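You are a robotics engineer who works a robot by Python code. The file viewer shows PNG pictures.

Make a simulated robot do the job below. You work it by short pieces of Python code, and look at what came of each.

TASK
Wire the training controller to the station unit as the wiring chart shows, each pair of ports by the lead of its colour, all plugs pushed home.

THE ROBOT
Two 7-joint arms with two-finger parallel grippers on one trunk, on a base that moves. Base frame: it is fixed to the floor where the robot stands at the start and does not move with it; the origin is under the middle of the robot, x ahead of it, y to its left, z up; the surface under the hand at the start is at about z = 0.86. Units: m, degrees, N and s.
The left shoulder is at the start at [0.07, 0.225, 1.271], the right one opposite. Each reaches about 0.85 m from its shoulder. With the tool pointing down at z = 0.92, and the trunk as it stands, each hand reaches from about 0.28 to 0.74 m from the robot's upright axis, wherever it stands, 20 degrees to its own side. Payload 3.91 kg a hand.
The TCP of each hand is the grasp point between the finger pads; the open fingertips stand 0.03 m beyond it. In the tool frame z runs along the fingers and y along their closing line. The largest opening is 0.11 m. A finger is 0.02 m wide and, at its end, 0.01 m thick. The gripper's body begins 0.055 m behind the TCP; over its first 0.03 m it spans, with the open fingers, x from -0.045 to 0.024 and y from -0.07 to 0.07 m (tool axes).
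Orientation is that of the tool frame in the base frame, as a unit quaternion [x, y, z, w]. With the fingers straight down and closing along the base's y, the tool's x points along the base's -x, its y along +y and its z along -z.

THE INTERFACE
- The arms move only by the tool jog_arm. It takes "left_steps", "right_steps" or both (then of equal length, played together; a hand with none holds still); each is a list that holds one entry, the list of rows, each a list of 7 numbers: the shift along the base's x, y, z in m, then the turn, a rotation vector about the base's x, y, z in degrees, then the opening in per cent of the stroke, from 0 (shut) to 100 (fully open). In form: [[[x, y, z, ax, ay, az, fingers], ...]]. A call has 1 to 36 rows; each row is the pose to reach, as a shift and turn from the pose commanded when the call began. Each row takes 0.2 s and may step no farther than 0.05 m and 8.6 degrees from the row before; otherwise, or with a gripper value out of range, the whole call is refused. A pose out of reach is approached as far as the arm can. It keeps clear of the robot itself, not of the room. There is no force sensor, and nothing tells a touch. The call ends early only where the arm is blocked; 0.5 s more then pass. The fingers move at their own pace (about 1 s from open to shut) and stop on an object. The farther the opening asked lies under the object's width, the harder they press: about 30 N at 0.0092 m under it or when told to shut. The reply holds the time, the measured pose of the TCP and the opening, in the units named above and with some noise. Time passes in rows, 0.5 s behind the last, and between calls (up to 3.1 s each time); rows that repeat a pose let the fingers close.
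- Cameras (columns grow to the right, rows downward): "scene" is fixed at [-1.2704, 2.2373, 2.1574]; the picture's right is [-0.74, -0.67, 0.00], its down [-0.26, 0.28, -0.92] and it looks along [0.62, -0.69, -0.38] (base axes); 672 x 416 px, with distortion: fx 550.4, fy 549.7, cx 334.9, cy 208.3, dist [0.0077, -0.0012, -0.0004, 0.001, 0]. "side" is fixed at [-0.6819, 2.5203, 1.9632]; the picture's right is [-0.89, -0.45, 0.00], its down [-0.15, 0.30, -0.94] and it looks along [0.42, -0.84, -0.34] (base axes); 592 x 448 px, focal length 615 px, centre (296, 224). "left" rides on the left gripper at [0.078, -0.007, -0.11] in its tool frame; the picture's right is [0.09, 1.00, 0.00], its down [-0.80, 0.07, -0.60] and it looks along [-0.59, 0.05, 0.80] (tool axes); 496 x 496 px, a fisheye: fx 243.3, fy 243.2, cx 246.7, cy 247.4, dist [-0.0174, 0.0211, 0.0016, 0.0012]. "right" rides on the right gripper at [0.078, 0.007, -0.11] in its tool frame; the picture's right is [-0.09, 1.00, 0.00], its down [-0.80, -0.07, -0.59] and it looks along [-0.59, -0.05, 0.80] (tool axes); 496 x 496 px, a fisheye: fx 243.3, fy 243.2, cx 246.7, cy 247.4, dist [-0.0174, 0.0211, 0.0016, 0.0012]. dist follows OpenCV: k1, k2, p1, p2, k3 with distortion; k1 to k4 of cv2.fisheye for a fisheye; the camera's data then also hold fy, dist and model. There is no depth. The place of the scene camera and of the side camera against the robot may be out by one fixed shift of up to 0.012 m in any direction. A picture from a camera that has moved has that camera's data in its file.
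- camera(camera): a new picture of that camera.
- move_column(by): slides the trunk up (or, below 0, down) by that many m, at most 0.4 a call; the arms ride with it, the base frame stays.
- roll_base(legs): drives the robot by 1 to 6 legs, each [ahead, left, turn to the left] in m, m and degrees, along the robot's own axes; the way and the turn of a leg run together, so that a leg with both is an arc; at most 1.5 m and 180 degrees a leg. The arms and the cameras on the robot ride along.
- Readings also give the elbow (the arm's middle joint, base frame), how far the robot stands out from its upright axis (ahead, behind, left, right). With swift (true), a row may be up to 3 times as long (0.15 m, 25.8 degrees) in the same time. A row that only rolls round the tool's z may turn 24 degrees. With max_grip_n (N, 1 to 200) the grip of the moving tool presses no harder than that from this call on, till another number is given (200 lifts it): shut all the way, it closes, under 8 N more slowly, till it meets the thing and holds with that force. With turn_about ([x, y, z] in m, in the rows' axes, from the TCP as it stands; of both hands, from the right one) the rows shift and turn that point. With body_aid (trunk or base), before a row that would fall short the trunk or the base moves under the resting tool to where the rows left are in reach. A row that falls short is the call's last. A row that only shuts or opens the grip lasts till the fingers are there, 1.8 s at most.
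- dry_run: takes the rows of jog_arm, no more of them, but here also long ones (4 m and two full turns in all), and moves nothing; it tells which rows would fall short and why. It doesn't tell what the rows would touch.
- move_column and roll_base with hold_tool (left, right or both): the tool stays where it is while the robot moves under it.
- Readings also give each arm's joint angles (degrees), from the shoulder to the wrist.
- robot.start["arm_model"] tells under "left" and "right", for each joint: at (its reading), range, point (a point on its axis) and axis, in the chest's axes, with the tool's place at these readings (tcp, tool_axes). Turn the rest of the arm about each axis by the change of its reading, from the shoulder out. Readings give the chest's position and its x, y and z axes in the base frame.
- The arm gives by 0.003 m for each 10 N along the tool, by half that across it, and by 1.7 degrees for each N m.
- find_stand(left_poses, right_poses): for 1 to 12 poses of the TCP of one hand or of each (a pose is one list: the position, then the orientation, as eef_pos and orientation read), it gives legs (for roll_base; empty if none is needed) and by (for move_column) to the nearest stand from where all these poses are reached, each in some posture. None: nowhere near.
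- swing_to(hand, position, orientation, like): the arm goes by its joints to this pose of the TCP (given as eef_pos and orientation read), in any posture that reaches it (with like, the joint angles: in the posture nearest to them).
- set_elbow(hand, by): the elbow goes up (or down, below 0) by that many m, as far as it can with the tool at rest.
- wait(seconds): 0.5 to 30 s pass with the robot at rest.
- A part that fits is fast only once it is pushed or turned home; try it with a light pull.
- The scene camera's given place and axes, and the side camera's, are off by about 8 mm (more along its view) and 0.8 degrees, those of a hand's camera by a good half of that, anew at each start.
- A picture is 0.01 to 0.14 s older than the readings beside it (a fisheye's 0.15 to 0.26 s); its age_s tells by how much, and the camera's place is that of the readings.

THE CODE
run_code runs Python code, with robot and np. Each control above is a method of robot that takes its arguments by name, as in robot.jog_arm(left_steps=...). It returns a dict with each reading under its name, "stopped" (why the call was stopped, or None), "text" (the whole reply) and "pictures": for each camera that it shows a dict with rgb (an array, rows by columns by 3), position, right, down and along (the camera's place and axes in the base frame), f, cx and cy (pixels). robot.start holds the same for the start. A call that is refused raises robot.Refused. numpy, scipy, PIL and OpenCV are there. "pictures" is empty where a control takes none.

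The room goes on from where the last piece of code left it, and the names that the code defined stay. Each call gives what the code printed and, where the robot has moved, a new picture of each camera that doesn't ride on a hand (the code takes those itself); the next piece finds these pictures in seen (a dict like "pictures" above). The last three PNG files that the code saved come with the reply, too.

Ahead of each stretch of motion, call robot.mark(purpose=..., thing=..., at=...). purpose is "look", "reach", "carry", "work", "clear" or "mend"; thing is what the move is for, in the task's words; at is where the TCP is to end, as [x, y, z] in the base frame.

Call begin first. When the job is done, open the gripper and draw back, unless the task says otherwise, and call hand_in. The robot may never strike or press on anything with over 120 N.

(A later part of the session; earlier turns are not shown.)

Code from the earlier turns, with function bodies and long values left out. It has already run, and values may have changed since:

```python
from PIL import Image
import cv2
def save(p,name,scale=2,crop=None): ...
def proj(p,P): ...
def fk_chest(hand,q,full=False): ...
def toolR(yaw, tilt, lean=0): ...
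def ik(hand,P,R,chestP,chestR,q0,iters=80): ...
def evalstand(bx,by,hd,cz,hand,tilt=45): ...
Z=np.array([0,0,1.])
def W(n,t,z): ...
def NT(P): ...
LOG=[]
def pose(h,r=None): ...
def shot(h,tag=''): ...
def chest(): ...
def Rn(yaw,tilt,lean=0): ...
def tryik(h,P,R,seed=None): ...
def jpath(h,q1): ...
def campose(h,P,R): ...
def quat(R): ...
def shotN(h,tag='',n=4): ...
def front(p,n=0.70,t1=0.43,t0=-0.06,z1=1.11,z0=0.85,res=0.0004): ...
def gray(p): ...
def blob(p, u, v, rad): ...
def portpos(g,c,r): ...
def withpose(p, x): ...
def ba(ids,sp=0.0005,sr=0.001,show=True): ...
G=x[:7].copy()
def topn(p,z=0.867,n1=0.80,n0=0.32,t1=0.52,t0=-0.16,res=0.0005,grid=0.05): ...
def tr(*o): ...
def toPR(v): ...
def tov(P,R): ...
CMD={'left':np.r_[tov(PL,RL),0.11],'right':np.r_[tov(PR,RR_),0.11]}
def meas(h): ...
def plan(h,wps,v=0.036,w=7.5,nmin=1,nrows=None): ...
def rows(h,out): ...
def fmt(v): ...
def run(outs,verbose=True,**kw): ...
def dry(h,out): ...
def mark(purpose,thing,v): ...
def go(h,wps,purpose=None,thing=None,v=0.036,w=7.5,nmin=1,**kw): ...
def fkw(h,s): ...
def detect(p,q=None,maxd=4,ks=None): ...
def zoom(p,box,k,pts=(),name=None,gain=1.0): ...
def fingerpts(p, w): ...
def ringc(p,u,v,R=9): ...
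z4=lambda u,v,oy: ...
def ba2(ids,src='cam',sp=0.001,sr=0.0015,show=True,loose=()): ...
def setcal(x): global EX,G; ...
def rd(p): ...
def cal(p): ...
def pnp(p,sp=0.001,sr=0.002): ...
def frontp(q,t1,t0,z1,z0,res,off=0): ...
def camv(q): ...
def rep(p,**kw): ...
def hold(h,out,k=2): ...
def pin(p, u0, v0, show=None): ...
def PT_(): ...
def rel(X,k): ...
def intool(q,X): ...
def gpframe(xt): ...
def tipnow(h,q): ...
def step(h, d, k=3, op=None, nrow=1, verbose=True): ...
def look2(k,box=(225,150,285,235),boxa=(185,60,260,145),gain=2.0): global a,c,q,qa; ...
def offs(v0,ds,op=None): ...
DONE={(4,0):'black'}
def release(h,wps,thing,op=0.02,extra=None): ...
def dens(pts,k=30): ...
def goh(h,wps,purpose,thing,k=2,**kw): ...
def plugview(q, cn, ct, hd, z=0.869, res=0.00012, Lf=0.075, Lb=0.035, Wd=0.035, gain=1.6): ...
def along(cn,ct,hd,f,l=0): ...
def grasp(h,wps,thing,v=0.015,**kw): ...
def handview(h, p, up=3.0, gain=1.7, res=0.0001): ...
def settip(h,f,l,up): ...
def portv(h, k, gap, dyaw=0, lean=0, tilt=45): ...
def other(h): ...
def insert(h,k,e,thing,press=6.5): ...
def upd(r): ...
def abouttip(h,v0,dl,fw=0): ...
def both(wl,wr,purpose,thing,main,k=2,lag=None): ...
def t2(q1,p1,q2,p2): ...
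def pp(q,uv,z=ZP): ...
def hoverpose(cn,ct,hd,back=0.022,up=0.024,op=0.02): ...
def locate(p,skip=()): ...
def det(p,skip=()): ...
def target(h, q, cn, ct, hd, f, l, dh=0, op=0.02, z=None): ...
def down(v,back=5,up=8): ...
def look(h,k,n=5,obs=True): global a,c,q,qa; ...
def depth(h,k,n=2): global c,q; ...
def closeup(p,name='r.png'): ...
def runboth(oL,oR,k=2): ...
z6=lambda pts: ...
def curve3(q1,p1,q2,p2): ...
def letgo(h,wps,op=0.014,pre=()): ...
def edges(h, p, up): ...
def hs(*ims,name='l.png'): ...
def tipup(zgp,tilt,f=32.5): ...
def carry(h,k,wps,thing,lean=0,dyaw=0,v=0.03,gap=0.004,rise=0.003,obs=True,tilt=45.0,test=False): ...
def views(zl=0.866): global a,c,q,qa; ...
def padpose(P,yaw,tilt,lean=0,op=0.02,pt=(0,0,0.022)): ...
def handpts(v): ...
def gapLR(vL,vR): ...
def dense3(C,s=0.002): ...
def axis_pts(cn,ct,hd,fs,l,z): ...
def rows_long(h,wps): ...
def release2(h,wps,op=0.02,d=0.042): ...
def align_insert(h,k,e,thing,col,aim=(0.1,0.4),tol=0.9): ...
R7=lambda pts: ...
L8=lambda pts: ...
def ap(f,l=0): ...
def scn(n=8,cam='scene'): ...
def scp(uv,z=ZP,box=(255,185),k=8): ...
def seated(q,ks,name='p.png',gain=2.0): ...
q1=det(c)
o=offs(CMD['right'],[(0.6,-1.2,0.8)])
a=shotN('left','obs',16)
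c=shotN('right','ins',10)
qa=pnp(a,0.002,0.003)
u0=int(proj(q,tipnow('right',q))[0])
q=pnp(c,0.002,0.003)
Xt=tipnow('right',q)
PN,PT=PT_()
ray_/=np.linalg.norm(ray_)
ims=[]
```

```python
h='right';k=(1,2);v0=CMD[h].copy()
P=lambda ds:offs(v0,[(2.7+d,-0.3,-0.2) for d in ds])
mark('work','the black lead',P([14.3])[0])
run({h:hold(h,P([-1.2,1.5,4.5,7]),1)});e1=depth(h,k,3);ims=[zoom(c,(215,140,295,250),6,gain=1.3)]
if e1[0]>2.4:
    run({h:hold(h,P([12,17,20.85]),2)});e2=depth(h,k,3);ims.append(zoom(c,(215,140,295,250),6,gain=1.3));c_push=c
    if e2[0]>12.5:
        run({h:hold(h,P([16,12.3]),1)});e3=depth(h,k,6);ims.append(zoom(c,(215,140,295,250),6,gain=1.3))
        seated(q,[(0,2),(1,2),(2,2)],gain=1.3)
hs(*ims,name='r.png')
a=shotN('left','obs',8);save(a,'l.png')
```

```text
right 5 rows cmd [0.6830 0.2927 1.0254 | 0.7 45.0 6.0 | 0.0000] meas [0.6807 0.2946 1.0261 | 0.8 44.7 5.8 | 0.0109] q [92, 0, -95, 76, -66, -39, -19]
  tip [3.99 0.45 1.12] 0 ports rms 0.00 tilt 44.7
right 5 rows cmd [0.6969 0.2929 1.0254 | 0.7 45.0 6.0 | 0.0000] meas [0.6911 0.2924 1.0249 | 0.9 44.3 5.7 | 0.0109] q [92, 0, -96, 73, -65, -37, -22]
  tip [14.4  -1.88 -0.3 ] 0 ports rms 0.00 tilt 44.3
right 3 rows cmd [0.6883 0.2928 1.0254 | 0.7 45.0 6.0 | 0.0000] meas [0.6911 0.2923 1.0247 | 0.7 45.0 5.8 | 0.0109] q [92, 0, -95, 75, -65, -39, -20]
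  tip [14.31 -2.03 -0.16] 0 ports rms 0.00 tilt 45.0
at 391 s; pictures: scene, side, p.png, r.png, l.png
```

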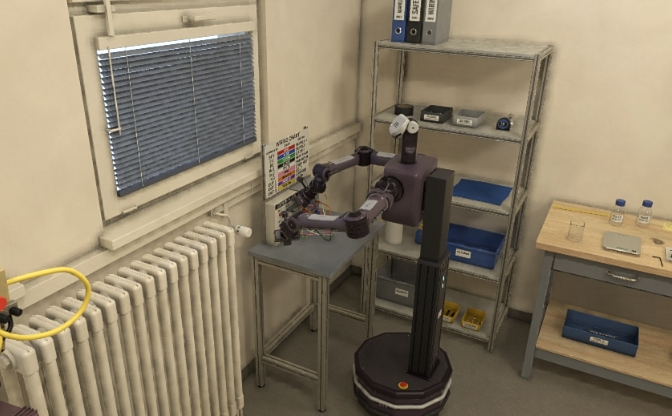

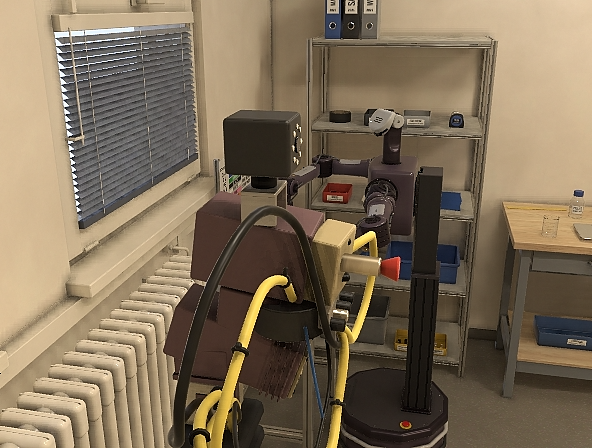

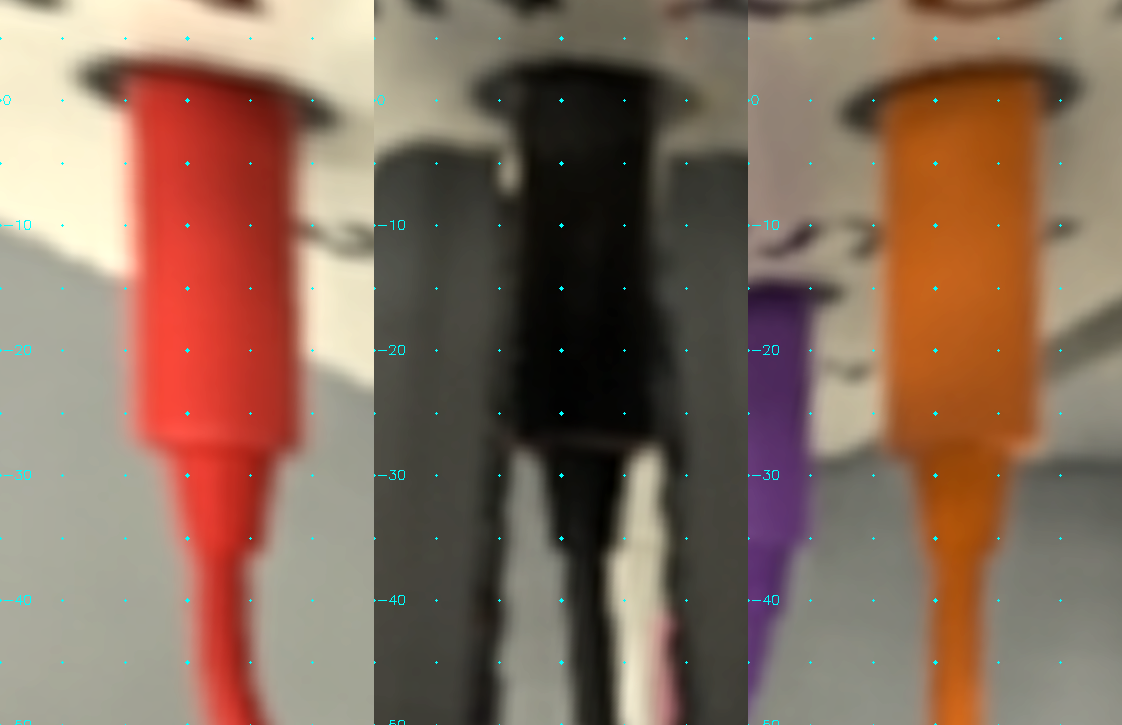

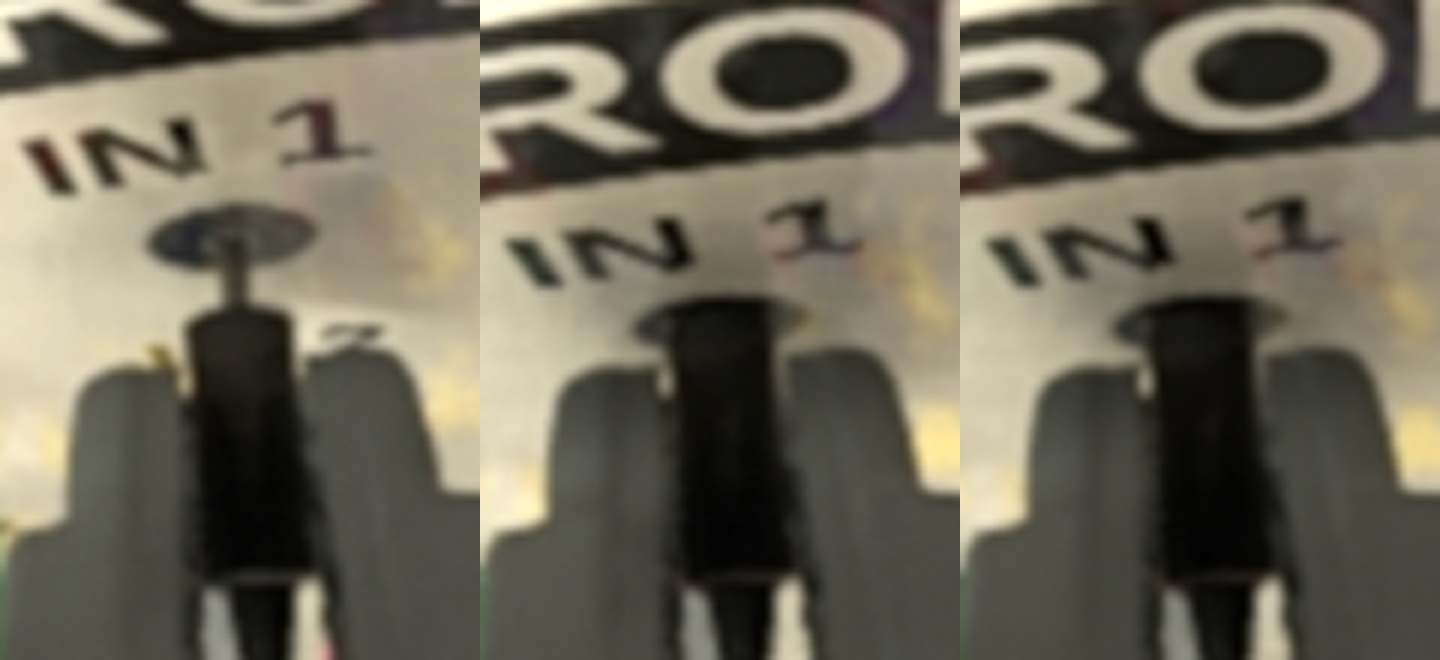

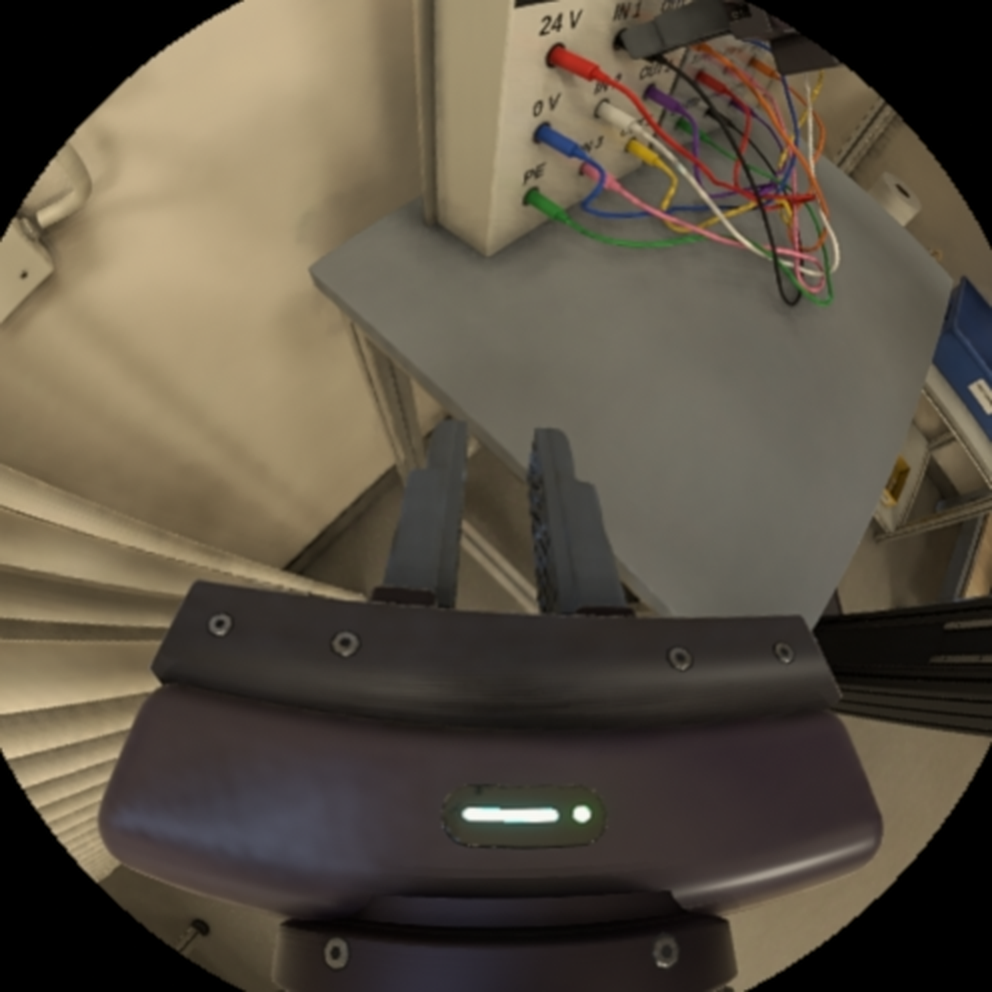

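```python
DONE[(1,2)]='black'
END=[0.505,0.17,1.115,1,47,0,0.07]
oR=release2('right',[[0.59,0.255,1.092,1,45,3,0.04],END],op=0.019)
oL=np.array([CMD['left'].copy() for _ in oR]);oL[:,6]=np.interp(np.arange(len(oR)),[4,len(oR)-1],[0.02,0.07])
mark('clear','the black lead',oR[-1]);runboth(oL,oR,k=2)
a=shotN('left','end',10);c=shotN('right','end',12);qa=pnp(a) ;q=pnp(c);save(a,'l.png');save(c,'r.png')
```

```text
left 14 rows cmd [0.5550 0.5600 1.0000 | -48.0 52.0 0.0 | 0.0700] meas [0.5548 0.5595 1.0005 | -48.1 51.9 0.3 | 0.0697] q [112, 98, -124, 104, -37, 27, -123]
right 14 rows cmd [0.5050 0.1700 1.1150 | 1.0 47.0 0.0 | 0.0700] meas [0.5034 0.1700 1.1149 | 0.8 46.8 0.1 | 0.0698] q [134, 10, -108, 131, -77, -15, 30]
at 394 s; pictures: scene, side, l.png, r.png
```

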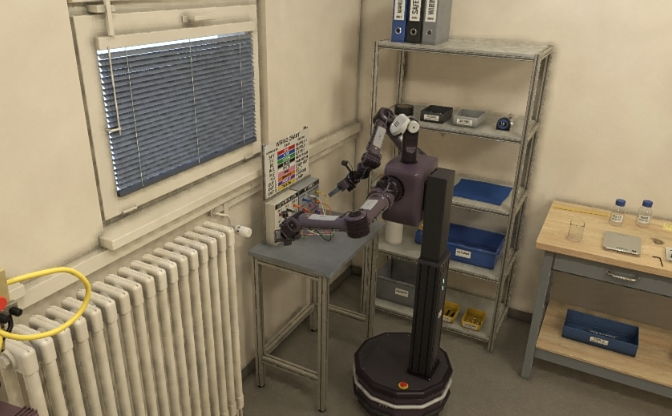

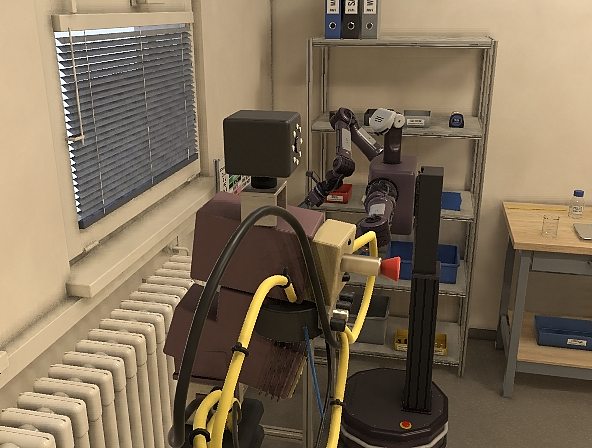

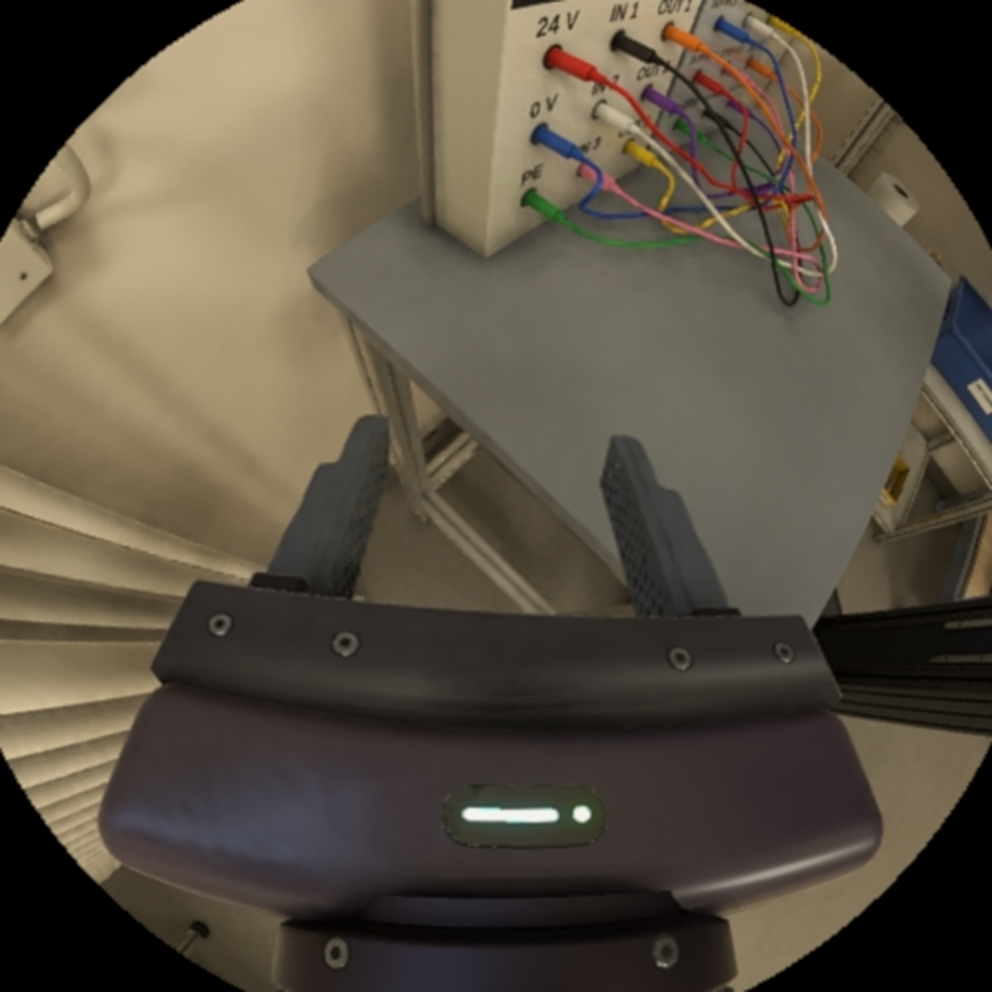

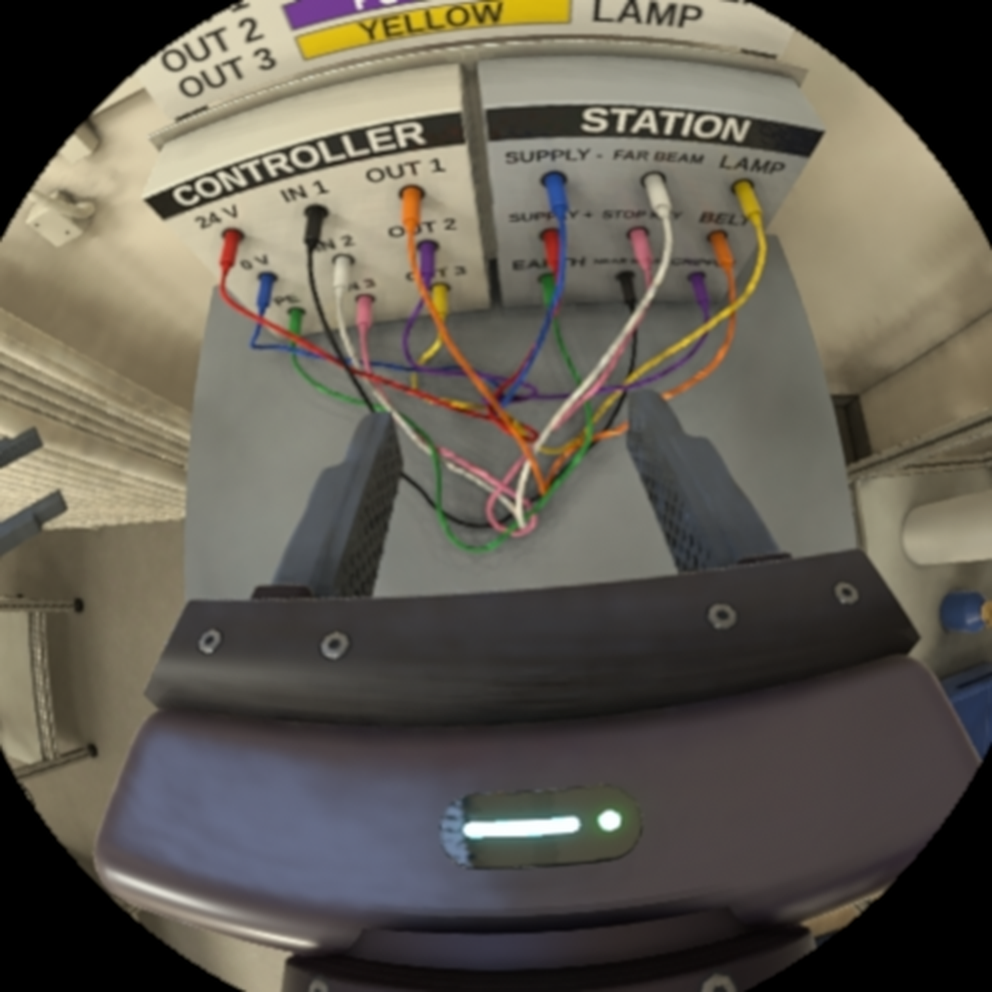

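```python
def grid(q,name,gain=1.4):
    rows_=[]
    for r in (2,1,0):
        ims=[]
        for cc in range(6):
            pn=NT(portpos(G,cc,r)); im=plugview(q,pn[0],pn[1],np.degrees(G[6]),z=pn[2],res=0.00014,Lf=0.012,Lb=0.045,Wd=0.016,gain=gain)
            cv2.putText(im,DONE[(cc,r)],(60,16),0,0.55,(255,255,255),2);ims.append(im)
        rows_.append(np.hstack(ims))
    Image.fromarray(np.vstack(rows_)).save(name)
grid(q,'p.png',1.25)
pk=[p_ for p_ in LOG if p_['hand']=='right' and p_['tag']=='ins'][-1]; grid(pnp(pk,0.002,0.003),'r.png',1.2)
sc=scn(16)
# chart, from the scene camera
zoom(sc,(255,120,320,205),12,name='l.png',gain=1.1)
print(sorted(DONE.items()))
```

```text
[((0, 0), 'green'), ((0, 1), 'blue'), ((0, 2), 'red'), ((1, 0), 'pink'), ((1, 1), 'white'), ((1, 2), 'black'), ((2, 0), 'yellow'), ((2, 1), 'purple'), ((2, 2), 'orange'), ((3, 0), 'green'), ((3, 1), 'red'), ((3, 2), 'blue'), ((4, 0), 'black'), ((4, 1), 'pink'), ((4, 2), 'white'), ((5, 0), 'purple'), ((5, 1), 'orange'), ((5, 2), 'yellow')]
at 394 s; pictures: p.png, r.png, l.png
```

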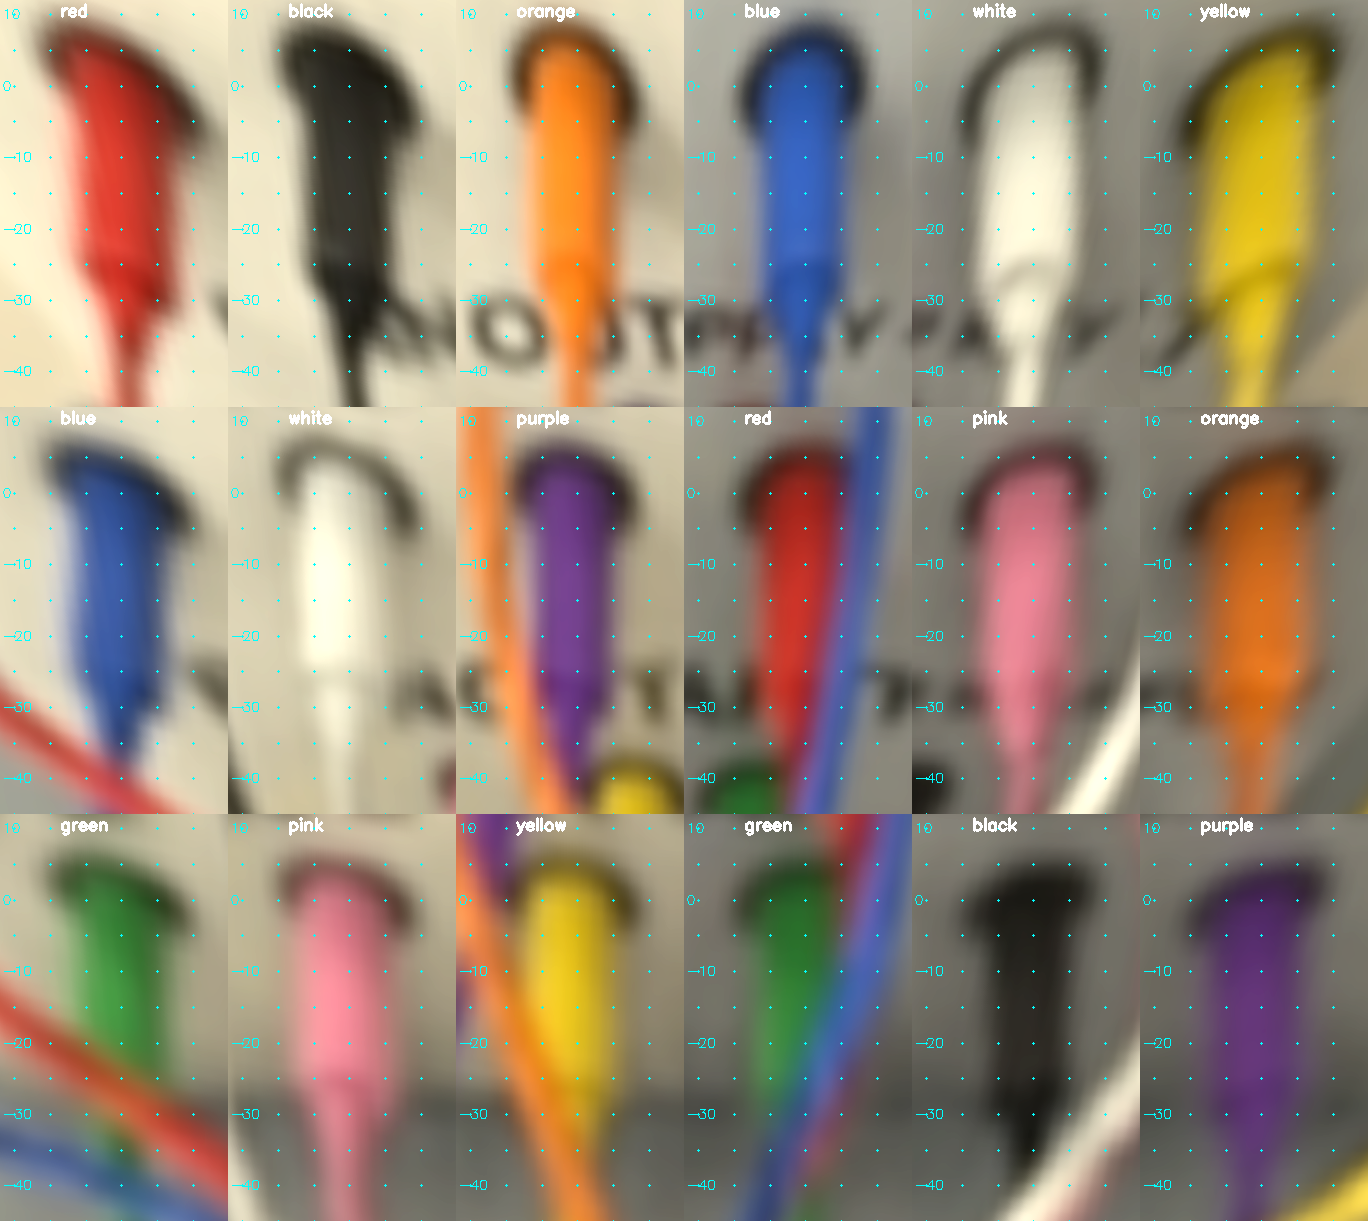

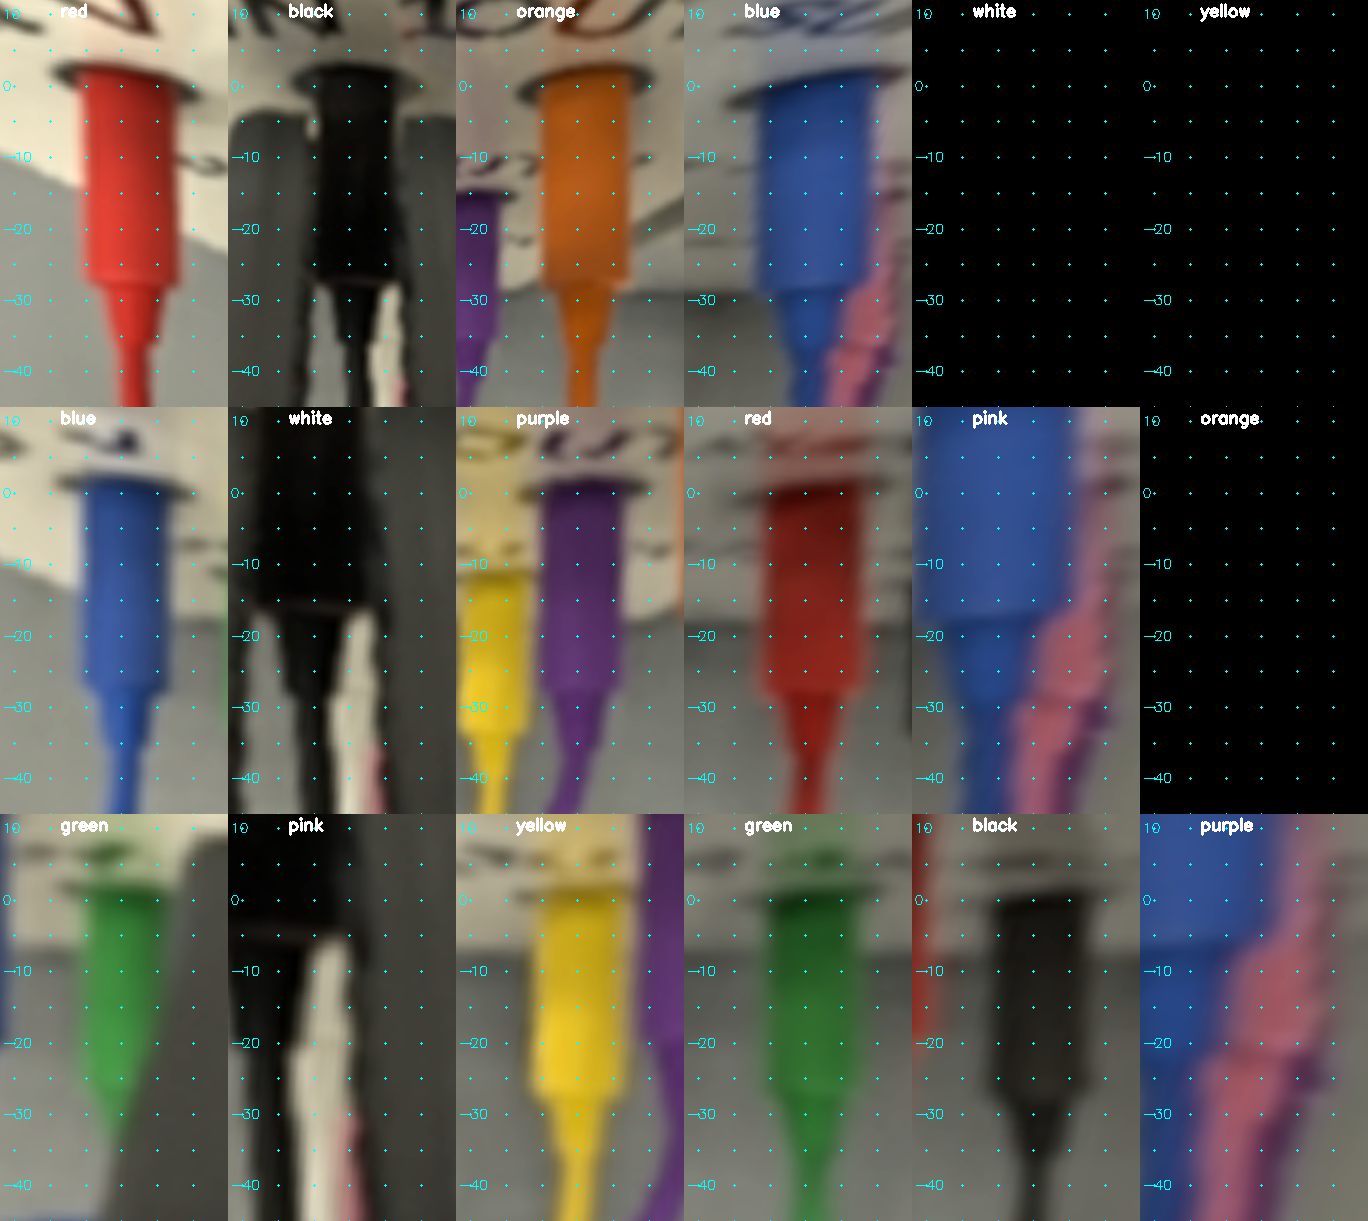

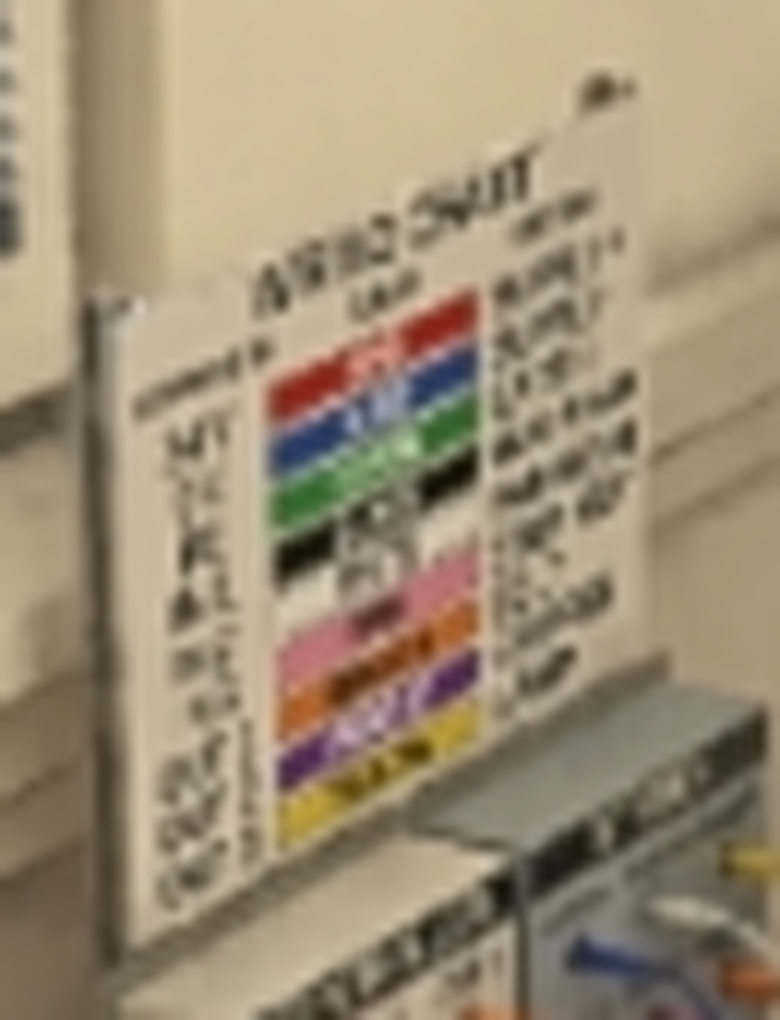

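Request:
hand_in()

```text
Handed in.
```

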